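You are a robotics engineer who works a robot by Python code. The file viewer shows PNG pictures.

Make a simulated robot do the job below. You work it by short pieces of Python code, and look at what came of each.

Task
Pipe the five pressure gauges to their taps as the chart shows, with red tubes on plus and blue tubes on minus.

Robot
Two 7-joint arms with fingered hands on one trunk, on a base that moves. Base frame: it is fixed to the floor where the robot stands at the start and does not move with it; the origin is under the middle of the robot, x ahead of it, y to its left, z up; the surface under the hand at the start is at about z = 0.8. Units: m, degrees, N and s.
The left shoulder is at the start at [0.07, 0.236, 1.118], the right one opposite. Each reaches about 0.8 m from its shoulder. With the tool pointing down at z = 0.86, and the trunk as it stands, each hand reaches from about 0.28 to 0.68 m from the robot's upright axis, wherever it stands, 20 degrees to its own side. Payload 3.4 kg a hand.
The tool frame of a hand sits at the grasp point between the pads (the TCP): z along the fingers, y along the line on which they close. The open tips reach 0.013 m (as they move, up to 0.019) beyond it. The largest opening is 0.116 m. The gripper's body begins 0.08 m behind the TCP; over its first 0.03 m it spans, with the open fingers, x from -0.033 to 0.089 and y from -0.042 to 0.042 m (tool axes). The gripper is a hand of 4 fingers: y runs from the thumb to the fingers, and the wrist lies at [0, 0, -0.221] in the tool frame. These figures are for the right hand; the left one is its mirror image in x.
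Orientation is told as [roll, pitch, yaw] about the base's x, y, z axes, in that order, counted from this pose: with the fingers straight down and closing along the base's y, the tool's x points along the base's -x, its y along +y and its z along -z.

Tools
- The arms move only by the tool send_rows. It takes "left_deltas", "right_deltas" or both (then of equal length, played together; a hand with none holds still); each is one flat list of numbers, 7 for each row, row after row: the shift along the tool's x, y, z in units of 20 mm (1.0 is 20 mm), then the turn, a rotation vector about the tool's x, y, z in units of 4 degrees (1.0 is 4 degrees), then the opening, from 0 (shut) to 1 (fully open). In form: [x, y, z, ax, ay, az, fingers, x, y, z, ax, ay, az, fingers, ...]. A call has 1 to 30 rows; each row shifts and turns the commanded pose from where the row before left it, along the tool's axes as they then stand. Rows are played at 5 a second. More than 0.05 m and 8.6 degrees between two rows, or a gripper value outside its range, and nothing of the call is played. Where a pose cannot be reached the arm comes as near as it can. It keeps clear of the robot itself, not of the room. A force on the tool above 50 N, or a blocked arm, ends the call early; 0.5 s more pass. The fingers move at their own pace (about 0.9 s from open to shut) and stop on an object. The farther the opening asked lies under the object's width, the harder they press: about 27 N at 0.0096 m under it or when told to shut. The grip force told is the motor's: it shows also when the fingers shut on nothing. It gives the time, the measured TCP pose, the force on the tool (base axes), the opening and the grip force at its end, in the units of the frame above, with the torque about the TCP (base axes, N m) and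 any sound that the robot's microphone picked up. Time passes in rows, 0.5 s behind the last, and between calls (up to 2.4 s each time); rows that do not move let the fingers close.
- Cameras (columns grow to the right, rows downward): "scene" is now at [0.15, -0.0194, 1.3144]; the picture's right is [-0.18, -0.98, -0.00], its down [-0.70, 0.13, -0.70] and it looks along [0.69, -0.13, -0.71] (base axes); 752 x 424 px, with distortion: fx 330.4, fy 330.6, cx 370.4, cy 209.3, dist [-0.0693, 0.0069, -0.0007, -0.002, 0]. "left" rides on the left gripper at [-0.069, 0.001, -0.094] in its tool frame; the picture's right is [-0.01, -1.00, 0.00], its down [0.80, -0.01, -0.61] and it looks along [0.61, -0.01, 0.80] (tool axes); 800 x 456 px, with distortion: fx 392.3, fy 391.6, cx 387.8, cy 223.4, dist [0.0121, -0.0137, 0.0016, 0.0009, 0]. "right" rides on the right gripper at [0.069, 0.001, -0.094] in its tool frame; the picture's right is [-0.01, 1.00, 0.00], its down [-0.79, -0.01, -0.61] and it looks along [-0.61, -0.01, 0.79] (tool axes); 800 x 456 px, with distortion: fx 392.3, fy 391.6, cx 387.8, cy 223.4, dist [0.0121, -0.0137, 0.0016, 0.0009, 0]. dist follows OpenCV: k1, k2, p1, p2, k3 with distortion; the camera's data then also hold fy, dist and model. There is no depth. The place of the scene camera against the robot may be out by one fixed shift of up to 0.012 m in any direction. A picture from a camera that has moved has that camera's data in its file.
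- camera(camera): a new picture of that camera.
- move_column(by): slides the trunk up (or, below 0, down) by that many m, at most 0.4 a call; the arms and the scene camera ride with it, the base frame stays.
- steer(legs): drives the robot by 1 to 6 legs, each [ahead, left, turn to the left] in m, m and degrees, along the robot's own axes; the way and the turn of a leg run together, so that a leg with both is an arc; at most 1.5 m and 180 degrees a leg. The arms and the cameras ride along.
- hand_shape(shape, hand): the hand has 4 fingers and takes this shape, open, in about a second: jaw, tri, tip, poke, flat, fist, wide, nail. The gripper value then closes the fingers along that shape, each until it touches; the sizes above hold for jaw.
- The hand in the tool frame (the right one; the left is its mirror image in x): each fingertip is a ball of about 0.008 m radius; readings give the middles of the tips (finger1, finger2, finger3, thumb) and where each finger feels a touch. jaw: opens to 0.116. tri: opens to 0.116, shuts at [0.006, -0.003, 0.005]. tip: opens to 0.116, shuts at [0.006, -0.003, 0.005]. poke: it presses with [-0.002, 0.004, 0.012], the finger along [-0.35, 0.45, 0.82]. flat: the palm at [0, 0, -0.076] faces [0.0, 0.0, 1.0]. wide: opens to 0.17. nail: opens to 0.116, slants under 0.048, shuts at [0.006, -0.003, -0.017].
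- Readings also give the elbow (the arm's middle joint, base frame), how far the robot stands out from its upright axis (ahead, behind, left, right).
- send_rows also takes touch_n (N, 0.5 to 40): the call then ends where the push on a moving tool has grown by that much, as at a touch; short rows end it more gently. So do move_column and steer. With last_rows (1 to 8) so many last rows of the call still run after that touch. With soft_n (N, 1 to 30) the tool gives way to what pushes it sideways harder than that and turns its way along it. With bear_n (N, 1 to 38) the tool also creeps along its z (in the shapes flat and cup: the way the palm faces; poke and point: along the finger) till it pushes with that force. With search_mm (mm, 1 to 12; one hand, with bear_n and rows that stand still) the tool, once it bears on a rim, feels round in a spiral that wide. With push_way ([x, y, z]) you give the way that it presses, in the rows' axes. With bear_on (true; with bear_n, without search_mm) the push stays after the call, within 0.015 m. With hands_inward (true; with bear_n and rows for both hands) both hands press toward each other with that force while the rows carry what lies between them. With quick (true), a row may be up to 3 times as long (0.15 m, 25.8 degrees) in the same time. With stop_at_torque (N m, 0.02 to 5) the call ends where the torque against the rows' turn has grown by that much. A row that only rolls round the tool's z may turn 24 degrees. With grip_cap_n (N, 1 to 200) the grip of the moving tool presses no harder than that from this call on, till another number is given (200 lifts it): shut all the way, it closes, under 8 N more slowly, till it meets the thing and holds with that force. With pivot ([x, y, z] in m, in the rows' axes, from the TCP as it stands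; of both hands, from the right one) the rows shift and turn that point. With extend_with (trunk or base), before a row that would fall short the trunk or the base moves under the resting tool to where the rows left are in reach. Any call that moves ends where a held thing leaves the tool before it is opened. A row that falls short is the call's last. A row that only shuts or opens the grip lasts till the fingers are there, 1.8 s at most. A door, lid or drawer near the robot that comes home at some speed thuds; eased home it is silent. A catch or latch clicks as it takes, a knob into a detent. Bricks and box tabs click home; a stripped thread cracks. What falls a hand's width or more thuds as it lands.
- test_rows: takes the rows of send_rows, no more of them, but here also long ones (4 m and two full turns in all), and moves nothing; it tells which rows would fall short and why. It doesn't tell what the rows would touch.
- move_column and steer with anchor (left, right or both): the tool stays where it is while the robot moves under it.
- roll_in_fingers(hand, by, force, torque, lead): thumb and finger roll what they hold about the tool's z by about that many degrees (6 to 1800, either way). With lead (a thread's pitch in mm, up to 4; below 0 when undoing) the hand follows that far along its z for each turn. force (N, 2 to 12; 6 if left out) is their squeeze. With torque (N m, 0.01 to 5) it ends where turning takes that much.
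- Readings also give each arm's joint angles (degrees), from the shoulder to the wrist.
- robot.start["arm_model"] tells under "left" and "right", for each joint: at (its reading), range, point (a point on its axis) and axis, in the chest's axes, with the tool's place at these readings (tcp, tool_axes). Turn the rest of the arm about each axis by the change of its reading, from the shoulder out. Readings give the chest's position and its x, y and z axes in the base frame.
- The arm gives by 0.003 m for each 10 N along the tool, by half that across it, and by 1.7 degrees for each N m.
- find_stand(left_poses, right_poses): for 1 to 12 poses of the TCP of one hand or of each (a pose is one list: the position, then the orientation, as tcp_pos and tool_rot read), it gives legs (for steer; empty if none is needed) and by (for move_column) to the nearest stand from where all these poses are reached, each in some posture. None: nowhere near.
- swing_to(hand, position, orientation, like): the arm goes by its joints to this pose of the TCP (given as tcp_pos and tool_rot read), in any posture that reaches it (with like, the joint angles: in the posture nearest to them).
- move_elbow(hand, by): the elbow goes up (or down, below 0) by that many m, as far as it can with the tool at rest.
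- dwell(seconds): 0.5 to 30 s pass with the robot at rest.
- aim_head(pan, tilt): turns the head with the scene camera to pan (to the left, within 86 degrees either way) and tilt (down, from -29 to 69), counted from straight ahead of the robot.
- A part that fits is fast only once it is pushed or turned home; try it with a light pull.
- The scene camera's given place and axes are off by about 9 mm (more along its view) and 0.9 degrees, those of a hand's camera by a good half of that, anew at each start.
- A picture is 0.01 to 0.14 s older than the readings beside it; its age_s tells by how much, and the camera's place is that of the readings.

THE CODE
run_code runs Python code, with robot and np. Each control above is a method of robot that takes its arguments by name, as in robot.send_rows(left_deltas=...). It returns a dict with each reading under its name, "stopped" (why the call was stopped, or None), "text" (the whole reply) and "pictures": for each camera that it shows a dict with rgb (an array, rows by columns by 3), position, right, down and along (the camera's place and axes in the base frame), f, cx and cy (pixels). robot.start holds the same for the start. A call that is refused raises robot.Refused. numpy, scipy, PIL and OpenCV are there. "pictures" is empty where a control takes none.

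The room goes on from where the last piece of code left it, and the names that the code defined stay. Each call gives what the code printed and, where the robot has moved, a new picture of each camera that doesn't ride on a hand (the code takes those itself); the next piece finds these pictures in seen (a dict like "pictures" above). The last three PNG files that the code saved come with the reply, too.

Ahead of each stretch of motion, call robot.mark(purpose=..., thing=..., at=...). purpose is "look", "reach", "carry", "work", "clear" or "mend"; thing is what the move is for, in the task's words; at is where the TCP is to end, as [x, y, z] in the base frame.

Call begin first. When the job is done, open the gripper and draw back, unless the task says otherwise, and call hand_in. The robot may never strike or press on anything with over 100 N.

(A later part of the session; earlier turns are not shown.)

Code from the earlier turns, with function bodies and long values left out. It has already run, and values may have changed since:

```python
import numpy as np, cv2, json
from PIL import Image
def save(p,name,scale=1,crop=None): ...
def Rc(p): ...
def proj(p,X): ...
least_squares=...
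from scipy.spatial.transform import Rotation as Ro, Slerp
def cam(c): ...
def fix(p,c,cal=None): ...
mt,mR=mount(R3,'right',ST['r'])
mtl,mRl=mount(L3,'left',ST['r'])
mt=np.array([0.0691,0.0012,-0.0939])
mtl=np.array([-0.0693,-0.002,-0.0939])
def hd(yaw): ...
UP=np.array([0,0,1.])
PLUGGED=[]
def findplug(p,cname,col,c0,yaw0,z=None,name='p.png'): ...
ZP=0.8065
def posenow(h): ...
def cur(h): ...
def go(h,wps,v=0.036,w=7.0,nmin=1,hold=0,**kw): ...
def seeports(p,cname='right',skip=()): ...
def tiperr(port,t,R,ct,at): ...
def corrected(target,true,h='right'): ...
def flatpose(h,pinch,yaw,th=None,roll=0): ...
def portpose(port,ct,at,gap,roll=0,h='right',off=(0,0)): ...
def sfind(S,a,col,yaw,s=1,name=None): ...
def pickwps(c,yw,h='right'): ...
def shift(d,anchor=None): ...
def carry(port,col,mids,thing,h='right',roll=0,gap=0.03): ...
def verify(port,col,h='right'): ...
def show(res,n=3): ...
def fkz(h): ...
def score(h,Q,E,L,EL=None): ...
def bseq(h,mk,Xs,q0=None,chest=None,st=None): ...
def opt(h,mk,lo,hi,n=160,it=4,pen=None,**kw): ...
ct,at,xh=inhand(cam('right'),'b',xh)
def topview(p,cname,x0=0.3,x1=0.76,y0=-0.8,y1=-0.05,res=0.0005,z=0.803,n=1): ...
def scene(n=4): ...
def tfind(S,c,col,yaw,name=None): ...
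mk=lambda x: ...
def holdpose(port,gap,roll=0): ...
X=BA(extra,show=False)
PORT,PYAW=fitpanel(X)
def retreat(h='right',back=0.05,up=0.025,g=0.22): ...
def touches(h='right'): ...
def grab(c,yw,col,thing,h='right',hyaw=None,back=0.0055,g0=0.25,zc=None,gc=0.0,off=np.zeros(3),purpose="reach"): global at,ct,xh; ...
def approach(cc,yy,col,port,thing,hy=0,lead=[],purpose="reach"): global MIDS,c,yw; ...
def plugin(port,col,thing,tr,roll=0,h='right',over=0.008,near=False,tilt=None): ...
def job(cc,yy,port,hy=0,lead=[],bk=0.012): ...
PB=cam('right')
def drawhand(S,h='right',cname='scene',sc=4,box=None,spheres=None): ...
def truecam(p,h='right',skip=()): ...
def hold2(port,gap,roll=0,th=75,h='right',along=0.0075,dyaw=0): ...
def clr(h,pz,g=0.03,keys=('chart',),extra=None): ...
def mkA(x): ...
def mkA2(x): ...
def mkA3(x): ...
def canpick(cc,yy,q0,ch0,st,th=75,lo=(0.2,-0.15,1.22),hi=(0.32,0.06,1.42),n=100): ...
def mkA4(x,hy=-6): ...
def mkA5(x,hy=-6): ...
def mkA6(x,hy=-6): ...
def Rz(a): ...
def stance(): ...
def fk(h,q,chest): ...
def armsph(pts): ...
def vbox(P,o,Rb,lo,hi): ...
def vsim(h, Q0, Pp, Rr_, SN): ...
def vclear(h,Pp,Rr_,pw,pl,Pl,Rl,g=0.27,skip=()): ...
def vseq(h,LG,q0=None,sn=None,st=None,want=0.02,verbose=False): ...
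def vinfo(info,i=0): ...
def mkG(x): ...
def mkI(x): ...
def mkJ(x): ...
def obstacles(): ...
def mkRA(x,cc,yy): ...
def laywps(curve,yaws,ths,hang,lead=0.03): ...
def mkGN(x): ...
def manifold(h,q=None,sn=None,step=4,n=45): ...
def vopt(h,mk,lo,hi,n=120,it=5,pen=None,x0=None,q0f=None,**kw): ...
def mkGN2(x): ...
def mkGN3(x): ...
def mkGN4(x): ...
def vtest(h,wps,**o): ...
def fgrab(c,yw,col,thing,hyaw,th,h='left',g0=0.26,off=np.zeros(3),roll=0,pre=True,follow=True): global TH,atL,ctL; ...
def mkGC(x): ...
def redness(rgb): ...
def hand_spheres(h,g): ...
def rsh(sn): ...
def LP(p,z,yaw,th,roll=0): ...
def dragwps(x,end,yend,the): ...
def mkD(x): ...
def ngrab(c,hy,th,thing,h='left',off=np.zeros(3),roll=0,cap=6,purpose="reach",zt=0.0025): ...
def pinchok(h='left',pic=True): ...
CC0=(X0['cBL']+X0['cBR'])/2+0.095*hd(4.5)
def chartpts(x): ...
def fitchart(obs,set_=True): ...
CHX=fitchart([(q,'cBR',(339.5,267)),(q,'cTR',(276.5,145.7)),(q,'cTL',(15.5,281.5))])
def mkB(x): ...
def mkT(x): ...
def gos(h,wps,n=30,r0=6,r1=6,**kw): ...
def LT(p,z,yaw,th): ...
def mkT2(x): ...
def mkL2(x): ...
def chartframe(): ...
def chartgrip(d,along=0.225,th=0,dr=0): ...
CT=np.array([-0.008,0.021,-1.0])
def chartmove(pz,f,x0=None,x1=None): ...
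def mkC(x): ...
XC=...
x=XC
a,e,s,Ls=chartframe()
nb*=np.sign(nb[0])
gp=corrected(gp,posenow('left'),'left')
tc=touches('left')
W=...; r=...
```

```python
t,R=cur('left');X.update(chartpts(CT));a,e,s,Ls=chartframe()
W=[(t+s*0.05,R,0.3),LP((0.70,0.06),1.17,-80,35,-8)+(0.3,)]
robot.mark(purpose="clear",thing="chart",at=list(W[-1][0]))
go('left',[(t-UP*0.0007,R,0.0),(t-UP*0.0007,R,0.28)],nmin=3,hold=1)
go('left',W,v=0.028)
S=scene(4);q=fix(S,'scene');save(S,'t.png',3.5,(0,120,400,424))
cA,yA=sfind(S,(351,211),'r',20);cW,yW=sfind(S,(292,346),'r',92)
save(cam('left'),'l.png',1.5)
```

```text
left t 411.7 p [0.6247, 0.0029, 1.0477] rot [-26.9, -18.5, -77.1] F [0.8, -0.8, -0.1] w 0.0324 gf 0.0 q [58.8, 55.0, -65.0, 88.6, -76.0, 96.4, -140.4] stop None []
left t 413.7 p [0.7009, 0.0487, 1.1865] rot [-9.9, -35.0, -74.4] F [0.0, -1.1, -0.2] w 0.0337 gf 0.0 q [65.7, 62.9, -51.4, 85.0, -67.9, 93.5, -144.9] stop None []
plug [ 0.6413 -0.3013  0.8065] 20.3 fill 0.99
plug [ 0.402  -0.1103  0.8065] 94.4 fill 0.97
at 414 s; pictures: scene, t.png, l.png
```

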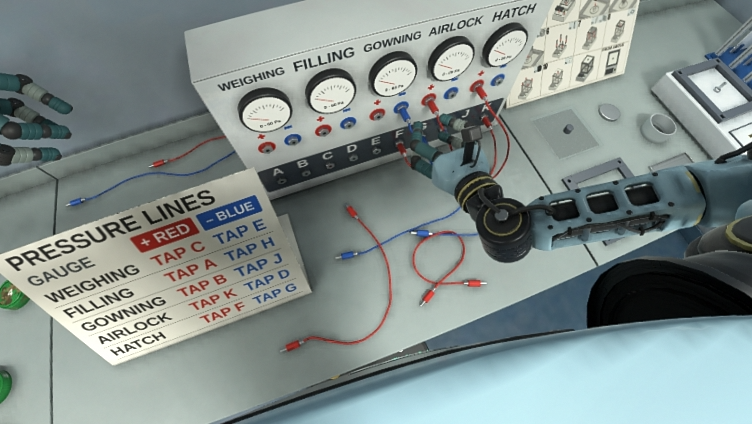

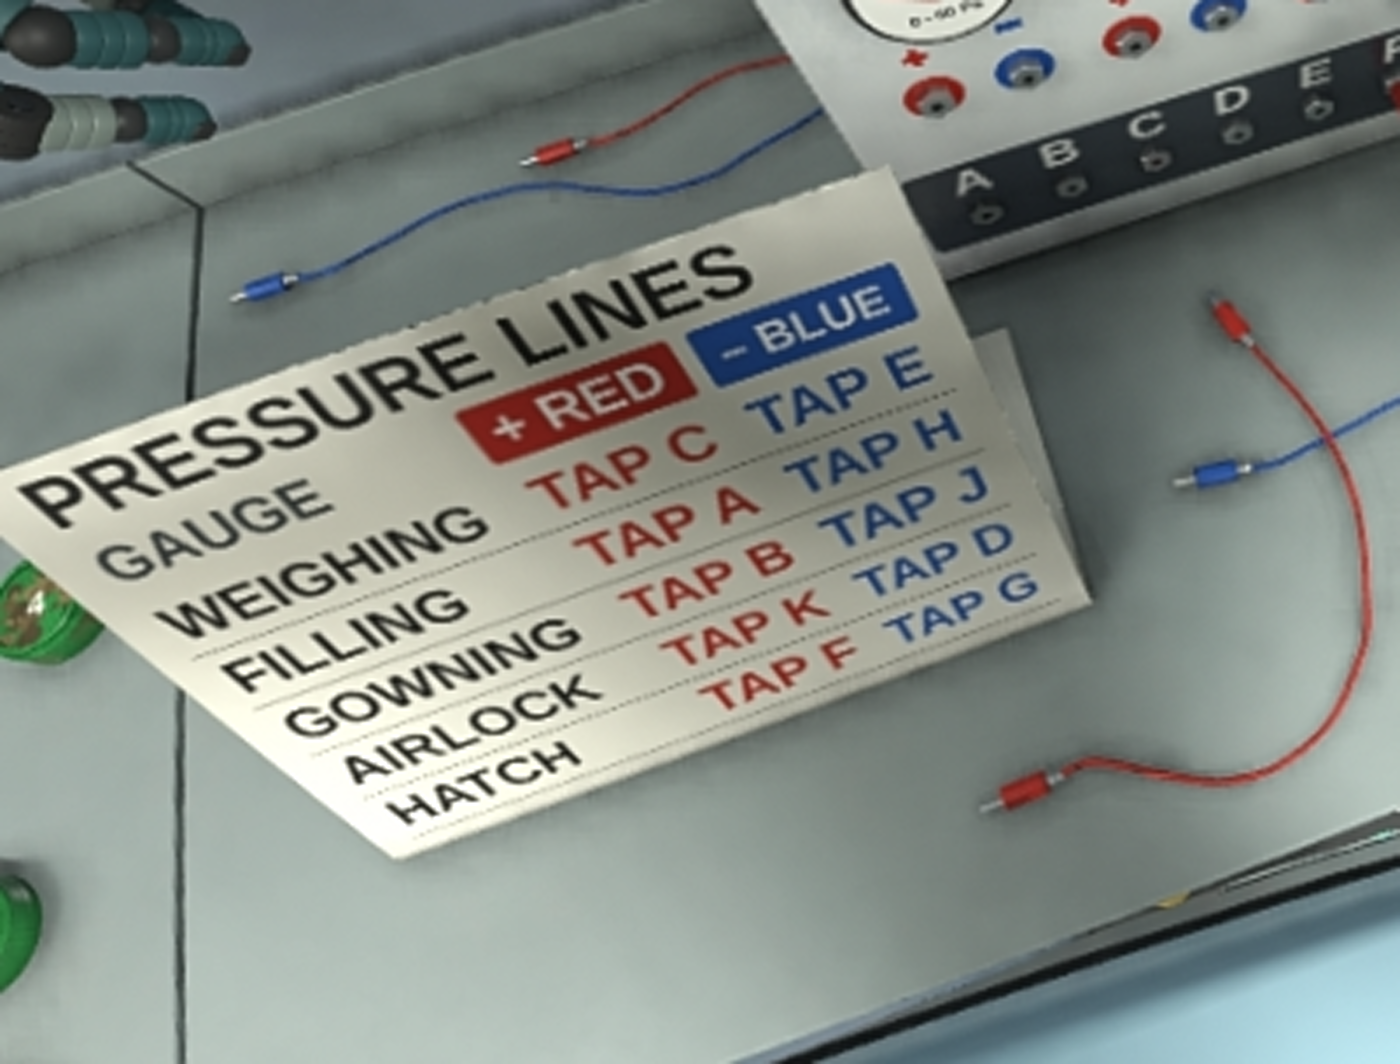

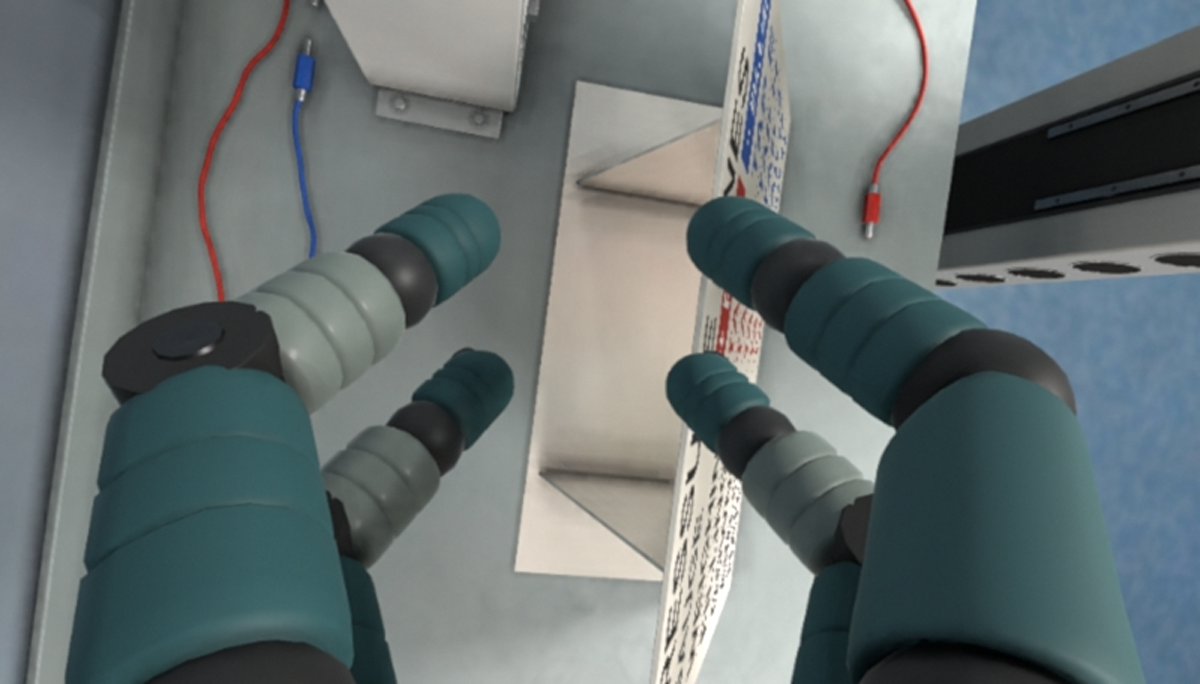

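```python
CHX=fitchart([(q,'cBR',(311.9,291.9)),(q,'cTR',(254.5,167.1)),(q,'cBL',(112.8,364.8)),(q,'cBack',(287.4,213.4))])
for port in ['A','U0','B','U1']:
    for th in (75,72):
        for roll in ((50,65,80,90) if port in('A','U0') else (0,20)):
            print(port,th,roll,[clr('right',hold2(port,g,roll,th))[0] for g in (0.03,0.015,0.005,-0.0135)])
TH=73
def mkR(x,cc,yy,port,roll,dy=4):
    return [('rows',[flatpose('right',[x[0],x[1],0.97],x[2],x[3]),flatpose('right',cc-0.012*hd(yy)+0.05*UP,yy),flatpose('right',cc-0.006*hd(yy),yy)],{'want':0.008}),
      ('rows',[flatpose('right',cc+0.035*UP-0.005*hd(yy),yy),flatpose('right',[x[7],x[8],0.885],x[4],x[5],x[6]),hold2(port,0.022,roll,TH),hold2(port,-0.0133,roll,TH)],{'want':0.004,'g':0.05})]
xb=vopt('right',lambda x:mkR(x,cA,yA,'A',80),[0.56,-0.44,0,50,0,65,20,0.655,-0.25],[0.63,-0.34,45,85,25,85,70,0.67,-0.22],n=70,it=4)
```

```text
chart dx,dy mm [-8.  18.2] turn -1.3 res 0.8
A 75 50 [(6, 26), (7, 27), (10, 27), (22, 27)]
A 75 65 [(9, 34), (13, 35), (18, 35), (29, 27)]
A 75 80 [(10, 34), (14, 35), (19, 35), (31, 35)]
A 75 90 [(10, 34), (15, 35), (19, 35), (32, 35)]
A 72 50 [(8, 26), (11, 27), (14, 27), (24, 27)]
A 72 65 [(15, 34), (18, 35), (22, 35), (33, 35)]
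A 72 80 [(16, 34), (20, 35), (24, 35), (35, 35)]
A 72 90 [(16, 34), (21, 35), (25, 35), (36, 35)]
U0 75 50 [(-9, 24), (-12, 24), (-5, 24), (0, 25)]
U0 75 65 [(0, 24), (-1, 24), (1, 24), (9, 25)]
U0 75 80 [(11, 24), (10, 24), (11, 24), (10, 33)]
U0 75 90 [(17, 24), (17, 24), (16, 33), (10, 33)]
U0 72 50 [(-8, 24), (-10, 24), (-4, 24), (2, 25)]
U0 72 65 [(2, 24), (1, 24), (3, 24), (12, 25)]
U0 72 80 [(13, 24), (12, 24), (14, 24), (16, 33)]
U0 72 90 [(20, 23), (19, 24), (21, 33), (16, 33)]
B 75 0 [(28, 12), (29, 13), (30, 13), (35, 28)]
B 75 20 [(39, 26), (41, 27), (42, 27), (49, 27)]
B 72 0 [(28, 27), (29, 13), (30, 13), (35, 28)]
B 72 20 [(40, 26), (43, 27), (44, 27), (50, 27)]
U1 75 0 [(13, 24), (14, 10), (16, 10), (21, 11)]
U1 75 20 [(20, 24), (21, 24), (24, 24), (30, 25)]
U1 72 0 [(13, 24), (14, 10), (17, 10), (22, 11)]
U1 72 20 [(21, 24), (22, 24), (24, 24), (31, 25)]
score 11.6 x [0.63, -0.407, 2.144, 85.0, 15.084, 74.605, 29.439, 0.67, -0.235]
  marg 18 err 0.0000 spd 12 len 7 [28, 29, -102, 78, -67, -55, -140] {'table': 0.013}
  marg 26 err 0.0000 spd 9 len 13 [27, 6, -90, 53, -80, -55, -55] {'panel': 0.007, 'chart': 0.018}
at 414 s; pictures: none, as the robot has not moved
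```

```python
XR=xb.copy();XR[:2]=0.615,-0.385;XR[3]=82
L_=mkR(XR,cA,yA,'A',80);W=L_[0][1];THA="red tube into tap A"
if vtest('right',W,want=0.008):
    robot.mark(purpose="reach",thing=THA,at=list(W[-1][0]))
    go('right',[w+(0.26,) for w in W[:-1]]);p=cam('right');save(p,'r.png',1.5);c,yw=findplug(p,'right','r',cA,yA)
```

```text
marg 12 err 0.0000 spd 12 len 7 [28, 29, -102, 78, -67, -56, -140] {'table': 0.013}
9 ['every row is in reach']
right t 416.6 p [0.6316, -0.3055, 0.8753] rot [-0.2, 72.7, -159.9] F [0.6, -0.4, -0.1] w 0.0309 gf 0.0 q [30.8, 38.3, -101.1, 95.0, -61.5, -57.5, -150.1] stop None []
plug [ 0.6453 -0.3023  0.8065] 20.3 fill 0.99
at 417 s; pictures: scene, r.png, p.png
```

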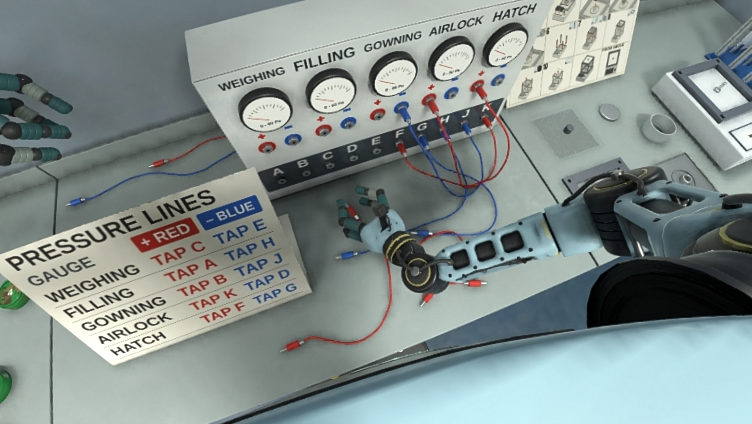

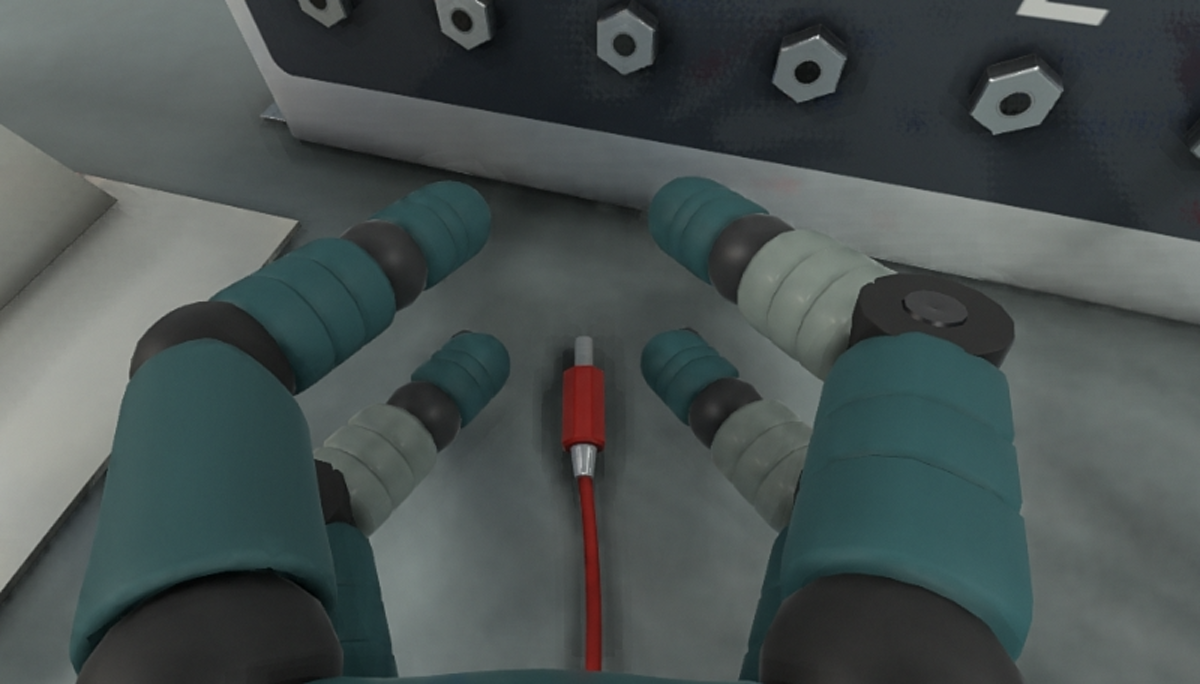

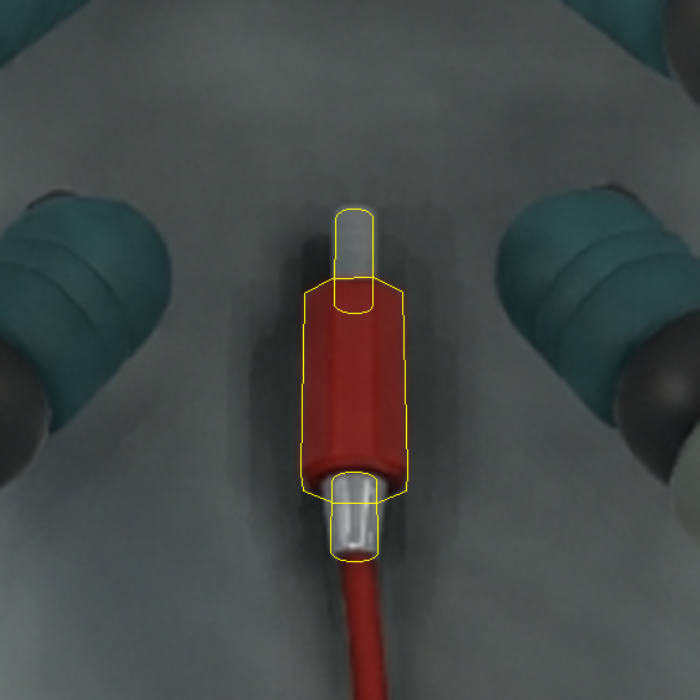

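```python
ok=grab(c,yw,'r',THA,back=0.0065)
```

```text
right t 417.8 p [0.64, -0.3079, 0.8337] rot [-0.2, 72.8, -159.9] F [-0.3, 0.6, -0.8] w 0.0292 gf 0.1 q [29.1, 32.1, -101.4, 81.6, -66.3, -55.6, -141.7] stop None []
plug [ 0.6439 -0.3023  0.8065] 20.1 fill 0.98
right t 419.5 p [0.6418, -0.3053, 0.8268] rot [-0.1, 72.7, -159.8] F [-0.4, -0.6, 1.6] w 0.0291 gf 0.0 q [28.6, 30.8, -101.4, 79.5, -66.9, -55.6, -140.9] stop stopped in row 6 (right hand): the force on the tool changed by as much as was asked; the commanded pose now lies on the row's line, as far along as the tool got ['right_touch: [-, [-0.0262, 0.0224, 0.0068], -, -]', "stopped in row 6 (right hand): the force on the tool changed by as much as was asked; the commanded pose now lies on the row's line, as far along as the tool got"]
pinch at [ 0.641  -0.3056  0.8072] want [ 0.6378 -0.3045  0.808 ]
right t 421.8 p [0.6416, -0.3052, 0.827] rot [-0.1, 72.7, -159.9] F [0.1, 0.0, -0.4] w 0.0033 gf 27.4 q [28.6, 30.8, -101.4, 79.5, -66.9, -55.6, -140.8] stop None ['right_touch: [-, [-0.0192, 0.0075, 0.0053], [-0.0187, -0.0061, 0.0045], -]']
rise 0.00019999999999997797 -1.4049224850154474e-07
in hand: along,lat,yaw,pitch,up [ 0.0058 -0.0003  1.292   0.3144 -0.0007] fill 0.97
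[[0.019, 0.0043, 0.0046], [-0.019, 0.0113, 0.005], [-0.0191, -0.0116, 0.0041], [0.0188, -0.0051, 0.0032]]
grip True 0.022899999999999997 0.01895
at 422 s; pictures: scene, q.png, p.png, r.png
```

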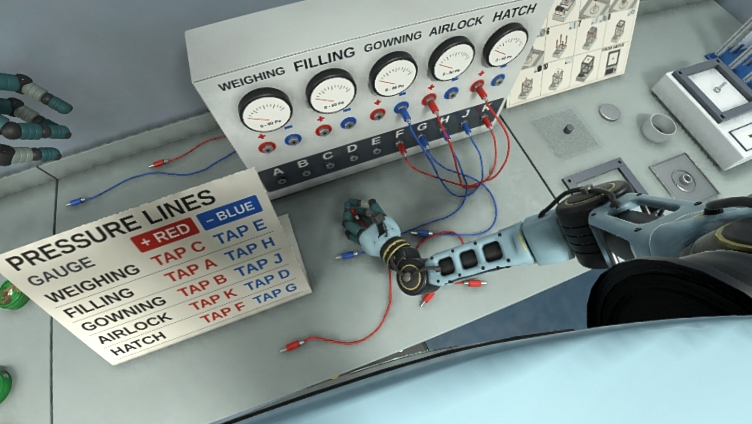

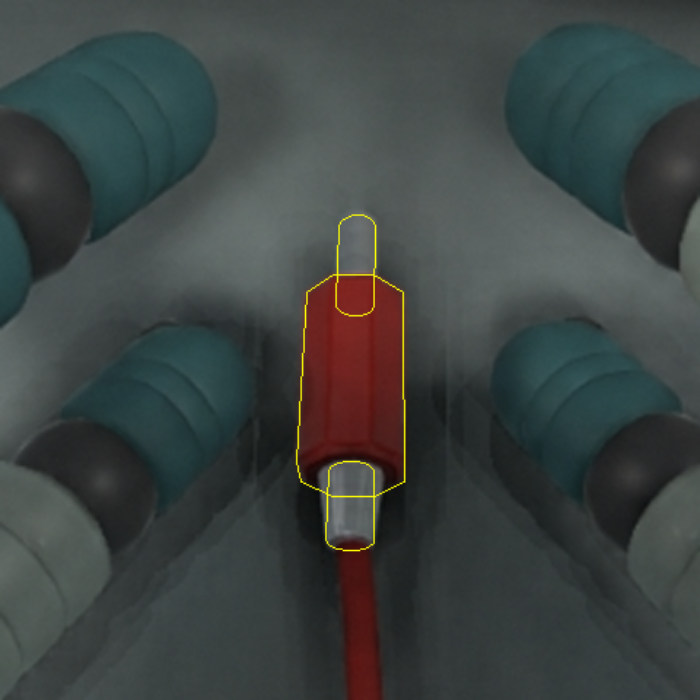

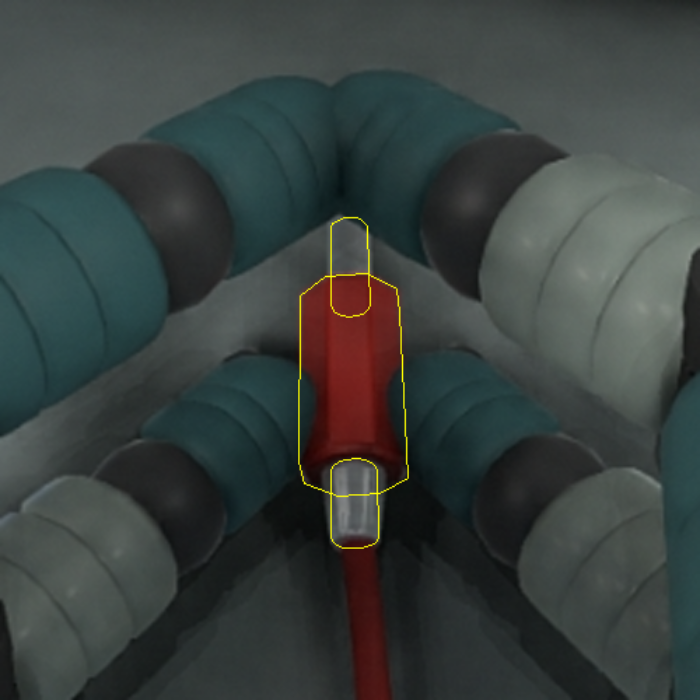

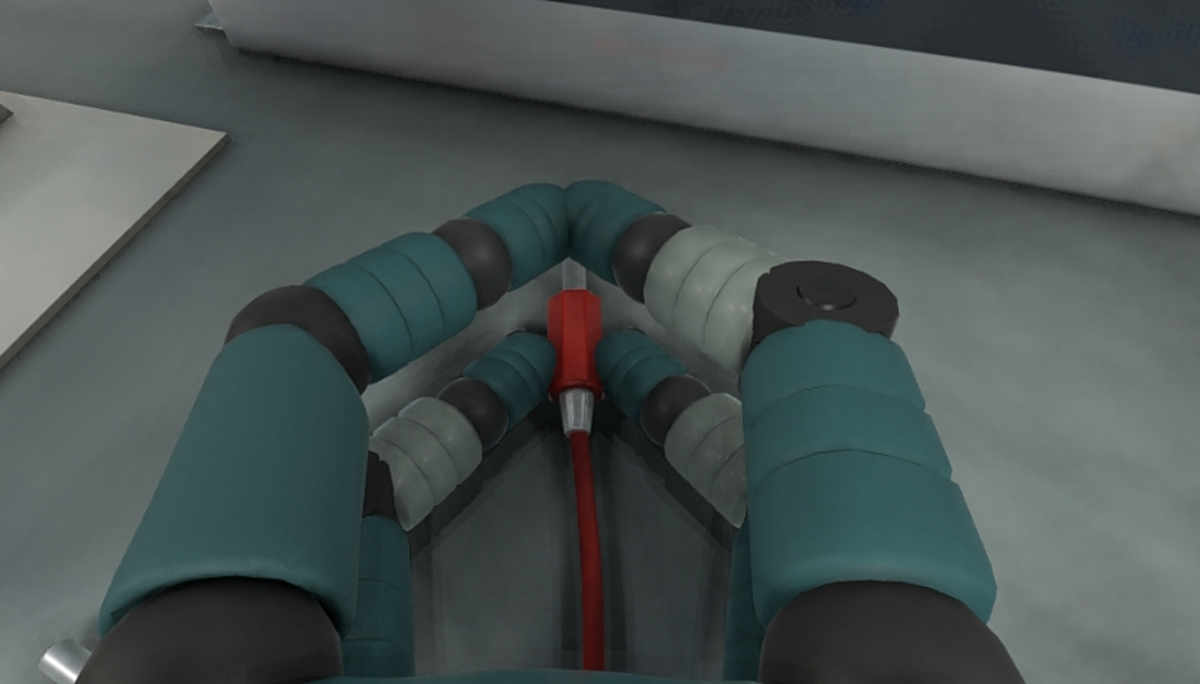

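```python
x=XR;t,R=cur('right')
mids=[flatpose('right',c+0.04*UP-0.003*hd(yw)+[0,0.006,0],yw,None,3),flatpose('right',[x[7],x[8],0.885],x[4],x[5],x[6]+8)]
wp=[(t+UP*0.015,R)]+mids+[portpose('A',ct,at,0.022,80)]
sc,info=vseq('right',[[('rows',wp+[portpose('A',ct,at,-0.0133,80)],{'g':0.05})]]);vinfo(info)
if info[0][5]['chart'][0]>0.01 and info[0][5]['table'][0]>0.005:
    tr=carry('A','r',mids,THA,roll=80,gap=0.022)
```

```text
marg 30 err 0.0000 spd 9 len 13 [27, 7, -89, 56, -79, -54, -57] {'panel': 0.005, 'chart': 0.019}
[(27, 'j7', 0.0, 9, [27, 7, -89, 56, -79, -54, -57])]
clear {'table': (0.0, 0, 14), 'chart': (0.017, 14, 35), 'chartbase': (0.036, 14, 17)} ikerr 0.0 q [ 24.  11. -90.  63. -80. -58. -61.]
14 ['every row is in reach']
right t 425.1 p [0.6776, -0.1948, 0.8758] rot [-85.7, 9.8, 110.0] F [0.6, -0.7, -0.7] w 0.0033 gf 27.5 q [23.1, 10.7, -88.8, 62.5, -81.1, -57.1, -61.1] stop None ['right_touch: [-, [-0.0192, 0.007, 0.0034], [-0.0181, -0.0061, 0.004], -]']
in hand: along,lat,yaw,pitch,up [ 0.0055 -0.0001  0.5792  0.324  -0.0007] fill 0.95
locate ['U0'] shift mm [-0.6  0.4  0.3] rot [-0.01 -0.01  0.  ] res px 0.05
gap,lat,up [21.4  1.3 -2.2] ang [-0.3 -0.5] F [0.6, -0.7, -0.7] T [0.0, 0.0, 0.02]
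at 426 s; pictures: scene, p.png, r.png
```

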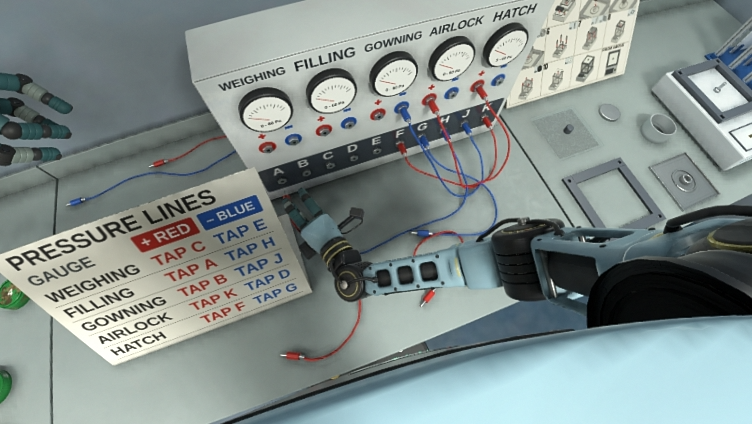

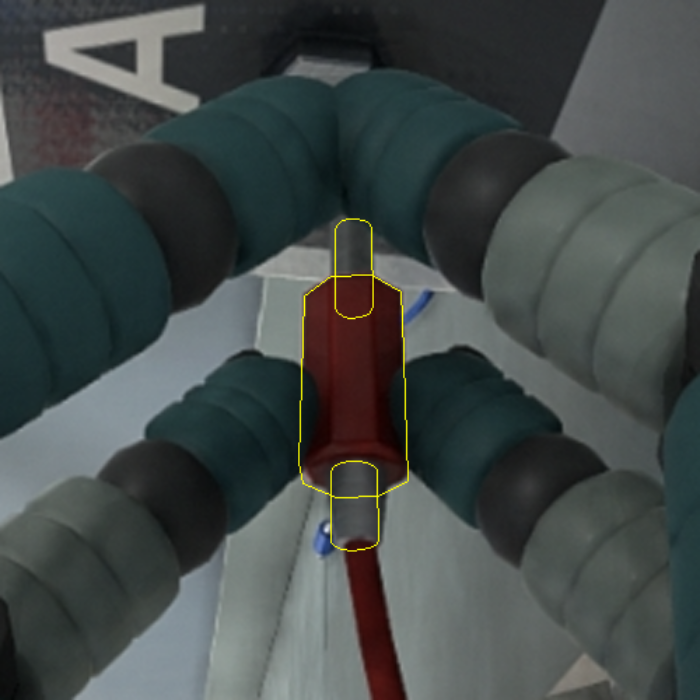

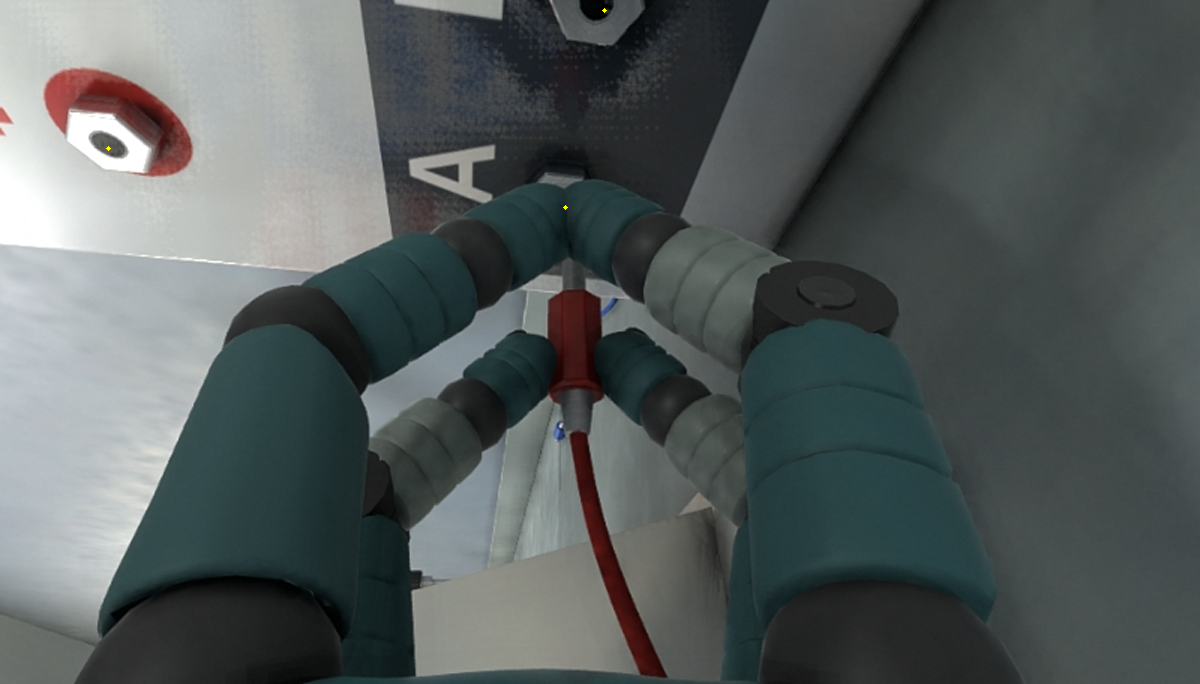

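```python
p=cam('right');PRA=p;q=fix(p,'right');n=hd(PYAW);u=hd(PYAW+90)
def faceview(q,c,d=0.0,wu=0.07,wz=0.04,res=0.00015):
    us=np.arange(wu/2,-wu/2,-res);zs=np.arange(wz/2,-wz/2,-res);G=(c+hd(PYAW)*d+us[None,:,None]*hd(PYAW+90)+zs[:,None,None]*UP).reshape(-1,3)
    m=proj(q,G).reshape(len(zs),len(us),2).astype(np.float32);im=cv2.remap(q['rgb'],m[...,0],m[...,1],cv2.INTER_CUBIC)
    cv2.drawMarker(im,(len(us)//2,len(zs)//2),(255,255,0),0,14,1);return im
a=np.hstack([faceview(q,PORT[k],0,0.04,0.04,0.0001) for k in ('U0','A','B')])
qb=truecam(PB)
b=np.hstack([faceview(qq,PORT['A']+UP*0.024,0.0075,0.06,0.04,0.0001) for qq in (q,qb)])
Image.fromarray(np.vstack([a,b])).save('t.png')
```

```text
locate ['A', 'D', 'U2', 'U3', 'U7'] shift mm [-1.2  0.9 -0.5] rot [ 0.14  0.08 -0.03] res px 0.45
at 426 s; pictures: t.png
```

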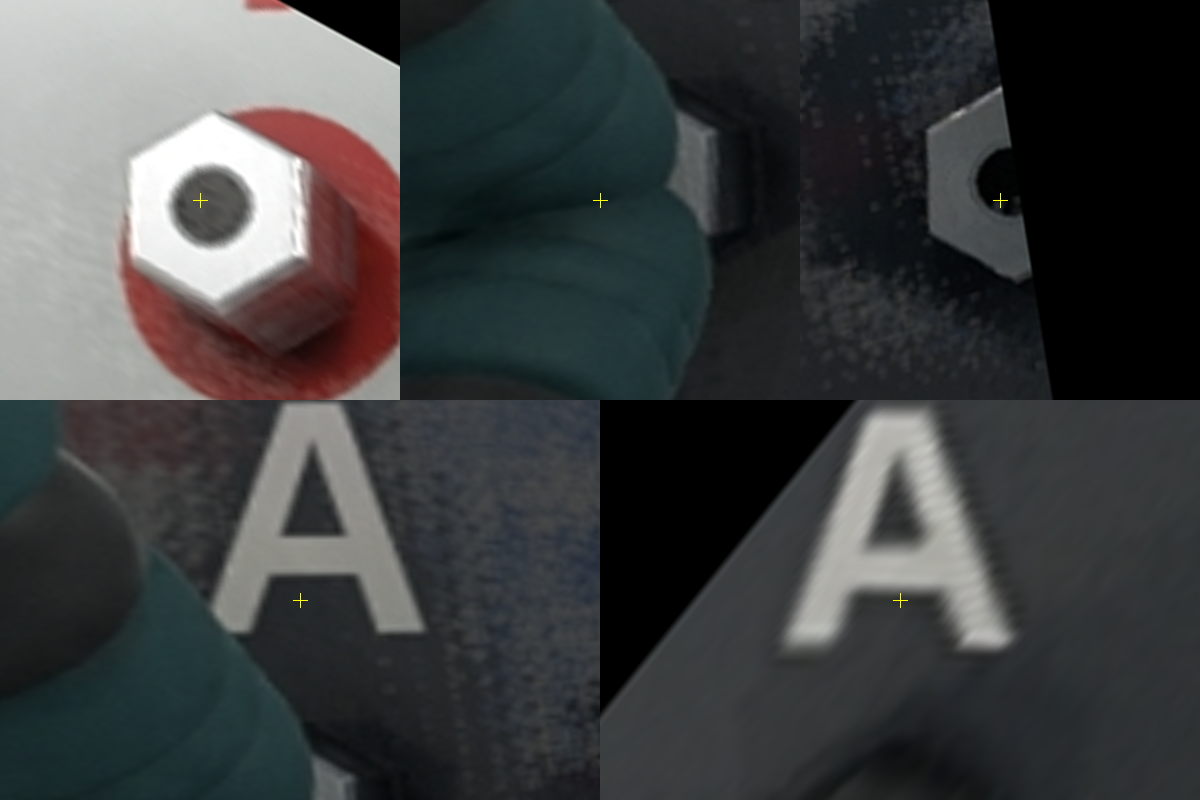

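```python
MARK={}
def matchmark(q,nm,search=0.005):
    c,d,T,res=MARK[nm];hz,wu=T.shape;k=int(search/res)
    us=(wu/2+k-np.arange(wu+2*k)-.5)*res;zs=(hz/2+k-np.arange(hz+2*k)-.5)*res;C=c+hd(PYAW)*d
    cc=(C-q['position'])@Rc(q)
    if cc[2]<0.03 or abs(cc[0]/cc[2])>1.1 or abs(cc[1]/cc[2])>0.62: return None
    m=proj(q,(C+us[None,:,None]*hd(PYAW+90)+zs[:,None,None]*UP).reshape(-1,3)).reshape(len(zs),len(us),2).astype(np.float32)
    g=cv2.cvtColor(cv2.remap(q['rgb'],m[...,0],m[...,1],cv2.INTER_LINEAR,borderMode=cv2.BORDER_REPLICATE),cv2.COLOR_RGB2GRAY).astype(np.float32)
    sc=cv2.matchTemplate(g,T,cv2.TM_CCOEFF_NORMED);i,j=np.unravel_index(sc.argmax(),sc.shape)
    if sc[i,j]<0.8 or min(i,j)<1 or max(i,j)>2*k-1: return None
    return proj(q,C-(j-k)*res*hd(PYAW+90)-(i-k)*res*UP)[0],C,round(float(sc[i,j]),2)
def addmark(q,nm,c,d,wu,wz,res=0.0002):
    nu,nz=int(wu/res),int(wz/res);us=(nu/2-np.arange(nu)-.5)*res;zs=(nz/2-np.arange(nz)-.5)*res
    m=proj(q,(c+hd(PYAW)*d+us[None,:,None]*hd(PYAW+90)+zs[:,None,None]*UP).reshape(-1,3)).reshape(nz,nu,2).astype(np.float32)
    MARK[nm]=(c,d,cv2.cvtColor(cv2.remap(q['rgb'],m[...,0],m[...,1],cv2.INTER_LINEAR),cv2.COLOR_RGB2GRAY).astype(np.float32),res)
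EXTRA=[]
def locate(p,h='right',skip=(),verbose=True):
    """true tool pose from the holes and marks seen in a hand picture"""
    ob=seeports(p,h,skip);t0_,Rm=(mt,mR) if h=='right' else (mtl,mRl)
    Rt=Rc(p)@Rm.T;t=p['position']-Rt@t0_;q0_=fix(p,h)
    ns=list(ob);U=[ob[n][0] for n in ns];Xw=[PORT[n] for n in ns]
    for nm in MARK:
        o=matchmark(q0_,nm)
        if o: ns.append(nm+str(o[2]));U.append(o[0]);Xw.append(o[1])
    for nm,uu,xx in EXTRA: ns.append(nm);U.append(uu);Xw.append(xx)
    if not ns: print('no holes seen');return t,Rt
    U=np.array(U);Xw=np.array(Xw)
    def f(x):
        q=dict(q0_);D=Ro.from_rotvec(x[3:]*0.002).as_matrix();q['position']=t+x[:3]*0.0012+D@(q0_['position']-t);q['right'],q['down'],q['along']=(D@Rc(q0_)).T
        return np.r_[((proj(q,Xw)-U)/0.5).ravel(),x]
    s=least_squares(f,np.zeros(6),loss='soft_l1',f_scale=2);x=s.x
    if verbose: print('locate',ns,'shift mm',(x[:3]*1.2).round(1),'rot',np.degrees(x[3:]*0.002).round(2),'res px',np.abs(s.fun[:-6]).max().round(1)*0.5)
    return t+x[:3]*0.0012,Ro.from_rotvec(x[3:]*0.002).as_matrix()@Rt
EXTRA=[(k+'m',proj(q,PORT[k]-u*a_/1000+UP*b_/1000)[0],PORT[k]) for k,a_,b_ in (('B',1.25,1.9),('A',2.6,1.95))]
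tr=locate(PRA,skip=('A',));print(tiperr('A',*tr,ct,at));qt=truecam(PRA);EXTRA=[]
addmark(qt,'letA',PORT['A']+UP*0.0335,0.0075,0.019,0.022)
print(tiperr('A',*locate(PRA,skip=('A',)),ct,at))
Image.fromarray(np.hstack([faceview(qt,PORT[k],0,0.04,0.04,0.0001) for k in ('U0','A','B')]+[faceview(qt,PORT['A']+UP*0.0335,0.0075,0.03,0.04,0.0001)])).save('t.png')
```

```text
locate ['U0', 'Bm', 'Am'] shift mm [-3.  -0.4 -1.2] rot [ 0.32  0.13 -0.03] res px 1.15
(array([23.8339,  0.7673, -3.7205]), array([-0.2817, -0.6312]))
locate ['U0', 'Bm', 'Am'] shift mm [-3.  -0.4 -1.2] rot [ 0.32  0.13 -0.03] res px 1.15
locate ['U0', 'letA0.99'] shift mm [-2.5 -0.7 -1. ] rot [0.12 0.07 0.01] res px 1.05
(array([23.348 ,  0.4374, -3.5272]), array([-0.2458, -0.5713]))
at 426 s; pictures: t.png
```

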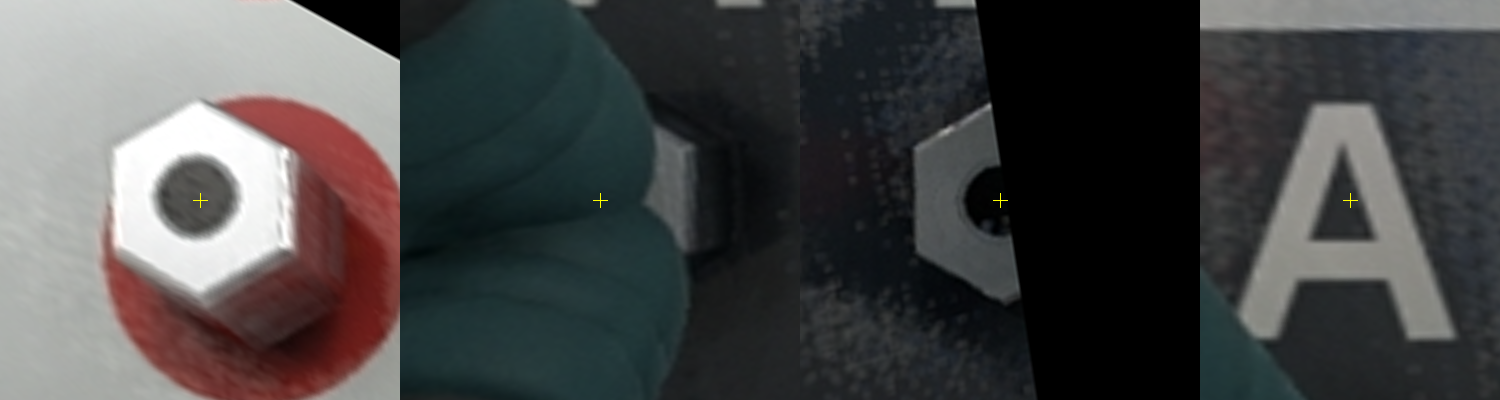

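```python
ok=plugin('A','r',THA,tr,roll=80);print(ok,PLUGGED);save(cam('right'),'r.png',1.5)
```

```text
right t 427.4 p [0.6947, -0.1957, 0.8783] rot [-86.5, 9.4, 109.8] F [0.9, 0.5, 0.1] w 0.0033 gf 27.3 q [24.9, 9.3, -88.4, 59.2, -81.7, -55.9, -58.5] stop None ['right_touch: [-, [-0.0192, 0.0071, 0.0041], [-0.0198, -0.0062, 0.004], -]']
in hand: along,lat,yaw,pitch,up [ 0.0055 -0.0001  0.581   0.3353 -0.0007] fill 0.95
locate ['B', 'U0'] shift mm [-2.6 -0.1 -0.4] rot [ 0.26  0.07 -0.04] res px 0.5
gap,lat,up [ 5.7 -0.4 -0.5] ang [-0.3  0.1] F [0.9, 0.5, 0.1] T [0.01, 0.01, 0.04]
right t 429.7 p [0.7152, -0.1942, 0.8788] rot [-86.2, 9.5, 110.7] F [-17.4, -3.5, -0.6] w 0.0035 gf 27.0 q [27.3, 7.3, -88.2, 54.6, -81.9, -52.9, -55.6] stop None ['right_touch: [-, [-0.0191, 0.0067, 0.0041], [-0.0192, -0.0062, 0.0041], -]']
['heard: snap']
body to nut mm -1.6 fill 0.94 F [-17.4, -3.5, -0.6] T [-0.02, 0.09, 0.35]
right t 431.4 p [0.713, -0.1953, 0.8791] rot [-86.5, 9.5, 109.8] F [2.7, -1.7, -0.7] w 0.0036 gf 27.2 q [26.5, 7.7, -87.8, 56.1, -81.7, -54.1, -57.1] stop None ['right_touch: [-, [-0.0185, 0.007, 0.0034], [-0.0194, -0.0065, 0.0038], -]']
[]
body to nut mm -2.0 fill 0.95 F [2.7, -1.7, -0.7] T [0.02, -0.03, -0.01]
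OK A
True ['K', 'J', 'H', 'F', 'G', 'U8', 'U6', 'U5', 'A']
at 431 s; pictures: scene, p.png, r.png
```

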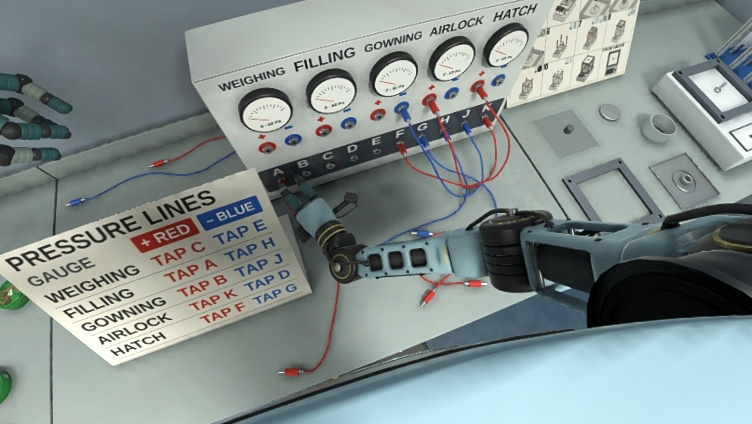

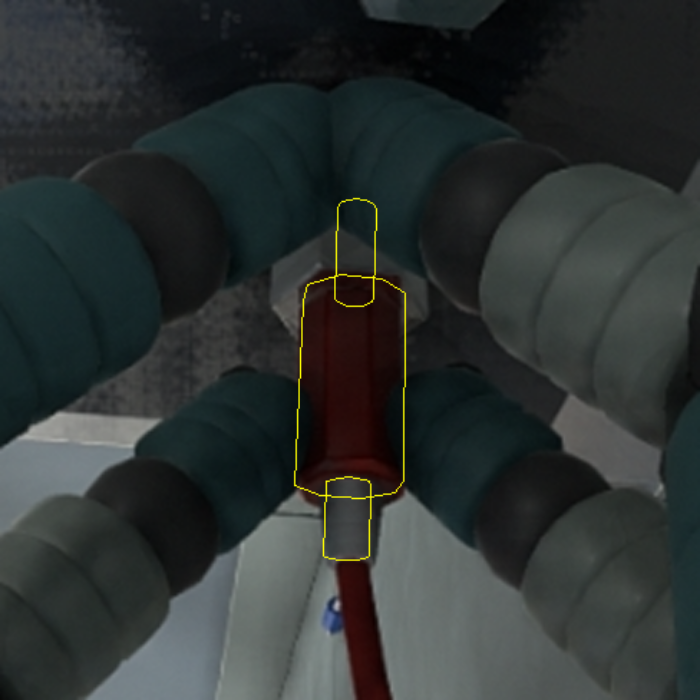

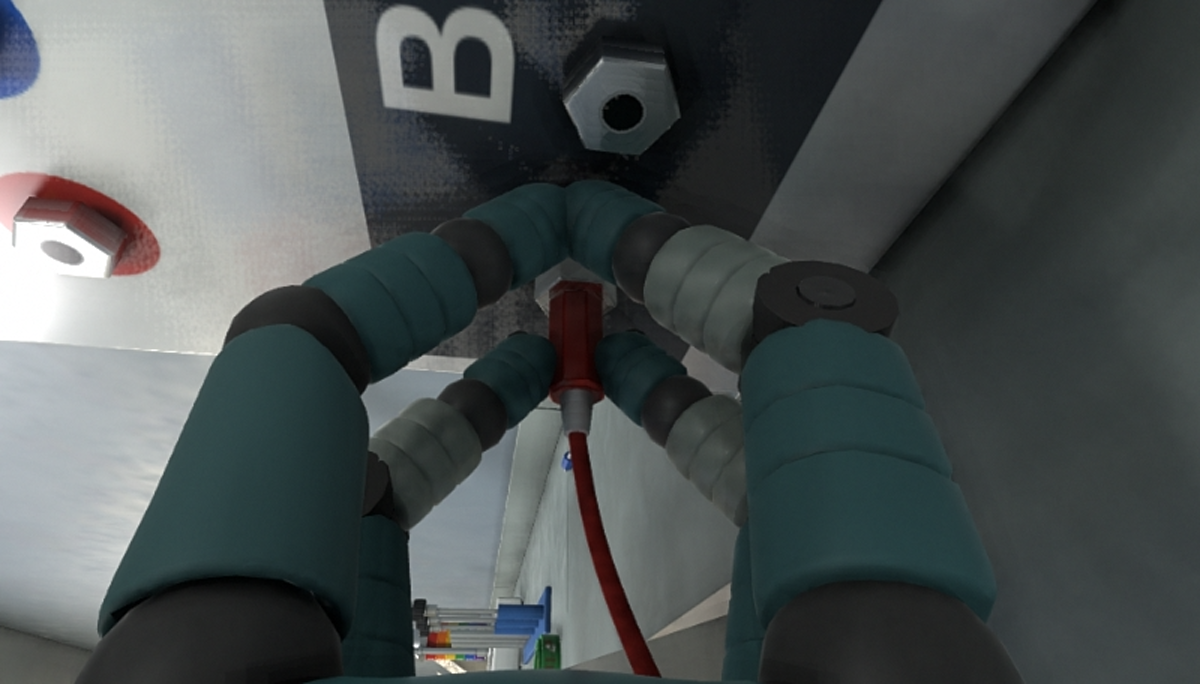

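```python
S=scene(4);cW,yW=sfind(S,(291,372),'r',100);Image.fromarray(topview(S,'scene',0.28,0.7,-0.6,0.05)).save('t.png')
def basepen(sn):
    D=Rz(sn[3])[:2,:2];c=np.array(sn[:2]);p=0
    for lg in ((0.365,0.35),(0.41,-0.78)):
        l=D.T@(np.array(lg)-c);d=np.linalg.norm(np.maximum(abs(l)-[0.26,0.25],0))-0.025;p+=max(0,0.05-d)
    for w in (0.115,-0.115):
        k=c+D@[-0.07,w];p+=max(0,k[0]-(0.325-0.035*(k[1]-0.0))+0.035)
    return p
CI=np.array([0.9247,0.128,ZP]);CJ=np.array([0.9025,-0.1885,ZP]);CHL=np.array([0.879,0.335,ZP])
def mkF(x,g,yw,th,gop,want,back=0.0):
    hy=yw+x[9];return [('to',x[:4]),('rows',[LP((x[4],x[5]),x[6],x[7],x[8]),LP(g[:2]+[-0.008,back],ZP+0.06,hy,th,x[10]),LP(g[:2]+[0,back*0.15],ZP+0.02,hy,th,x[10]),LP(g,ZP+0.0015,hy,th,x[10])],{'want':want,'g':gop})]
for th in (45,55):
    print('Th',th);XH=vopt('left',lambda x:mkF(x,CHL,-87,th,0.26,0.015),[0.22,-0.12,1.13,-35,0.76,0.15,1.02,-90,30,-5,-2],[0.36,0.06,1.3,0,0.87,0.34,1.2,-50,55,5,2],pen=lambda x:900*basepen(x)+15*(x[0]-0.2),n=90,it=5)
    print('Ti',th);XI=vopt('left',lambda x:mkF(x,CI-[0.011,0,0],-87,th,0.36,0.008),[0.22,-0.25,1.13,-35,0.76,0.05,1.02,-90,30,-4,-2],[0.36,0.06,1.3,0,0.88,0.2,1.2,-50,55,6,2],pen=lambda x:900*basepen(x)+15*(x[0]-0.2),n=90,it=5)
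    print('Tj',th);XJ=vopt('left',lambda x:mkF(x,CJ+[0.02,0.003,0],-88,th,0.5,0.007,0.1),[0.22,-0.35,1.13,-35,0.78,0.0,1.0,-90,30,-4,-2],[0.36,0.0,1.3,0,0.9,0.12,1.2,-50,55,6,2],pen=lambda x:900*basepen(x)+15*(x[0]-0.2),n=90,it=5)
```

```text
plug [ 0.3568 -0.0974  0.8065] 74.5 fill 0.98
Th 45
score -31.6 x [0.352, 0.048, 1.13, 0.0, 0.87, 0.166, 1.02, -65.558, 47.653, 5.0, -1.843]
  marg 0 err 0.0001 spd 11 len 13 [48, 54, -52, 69, -66, 75, -172] {}
Ti 45
score 7.5 x [0.32, 0.02, 1.13, -12.233, 0.88, 0.114, 1.12, -60.86, 35.94, 5.029, -0.182]
  marg 18 err 0.0000 spd 12 len 13 [48, 53, -55, 78, -73, 59, -153] {'wall': 0.017, 'chart': 0.028, 'upstand': 0.012}
Tj 45
score 3.3 x [0.28, -0.057, 1.242, -34.985, 0.802, 0.054, 1.11, -74.453, 45.296, 6.0, -1.698]
  marg 17 err 0.0000 spd 14 len 17 [50, 46, -74, 61, -62, 34, -152] {'panel': 0.004, 'wall': 0.017, 'chart': 0.01, 'upstand': 0.012}
Th 55
score -116.0 x [0.356, 0.06, 1.13, -0.494, 0.851, 0.178, 1.113, -84.097, 30.695, 4.69, -1.111]
  marg 0 err 0.0244 spd 9 len 16 [40, 53, -44, 66, -59, 76, -172] {}
Ti 55
score -0.2 x [0.322, 0.025, 1.13, -11.43, 0.873, 0.155, 1.026, -90.0, 55.0, 6.0, -2.0]
  marg 9 err 0.0000 spd 6 len 9 [43, 51, -51, 75, -62, 57, -162] {'wall': 0.017, 'chart': 0.033, 'upstand': 0.01}
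Tj 55
score -28.6 x [0.285, -0.015, 1.233, -35.0, 0.869, 0.101, 1.099, -74.803, 54.338, 6.0, -0.282]
  marg 0 err 0.0000 spd 11 len 18 [50, 43, -78, 59, -40, 26, -171] {'panel': 0.003, 'wall': 0.02, 'chart': -0.001, 'upstand': 0.015}
at 431 s; pictures: t.png
```

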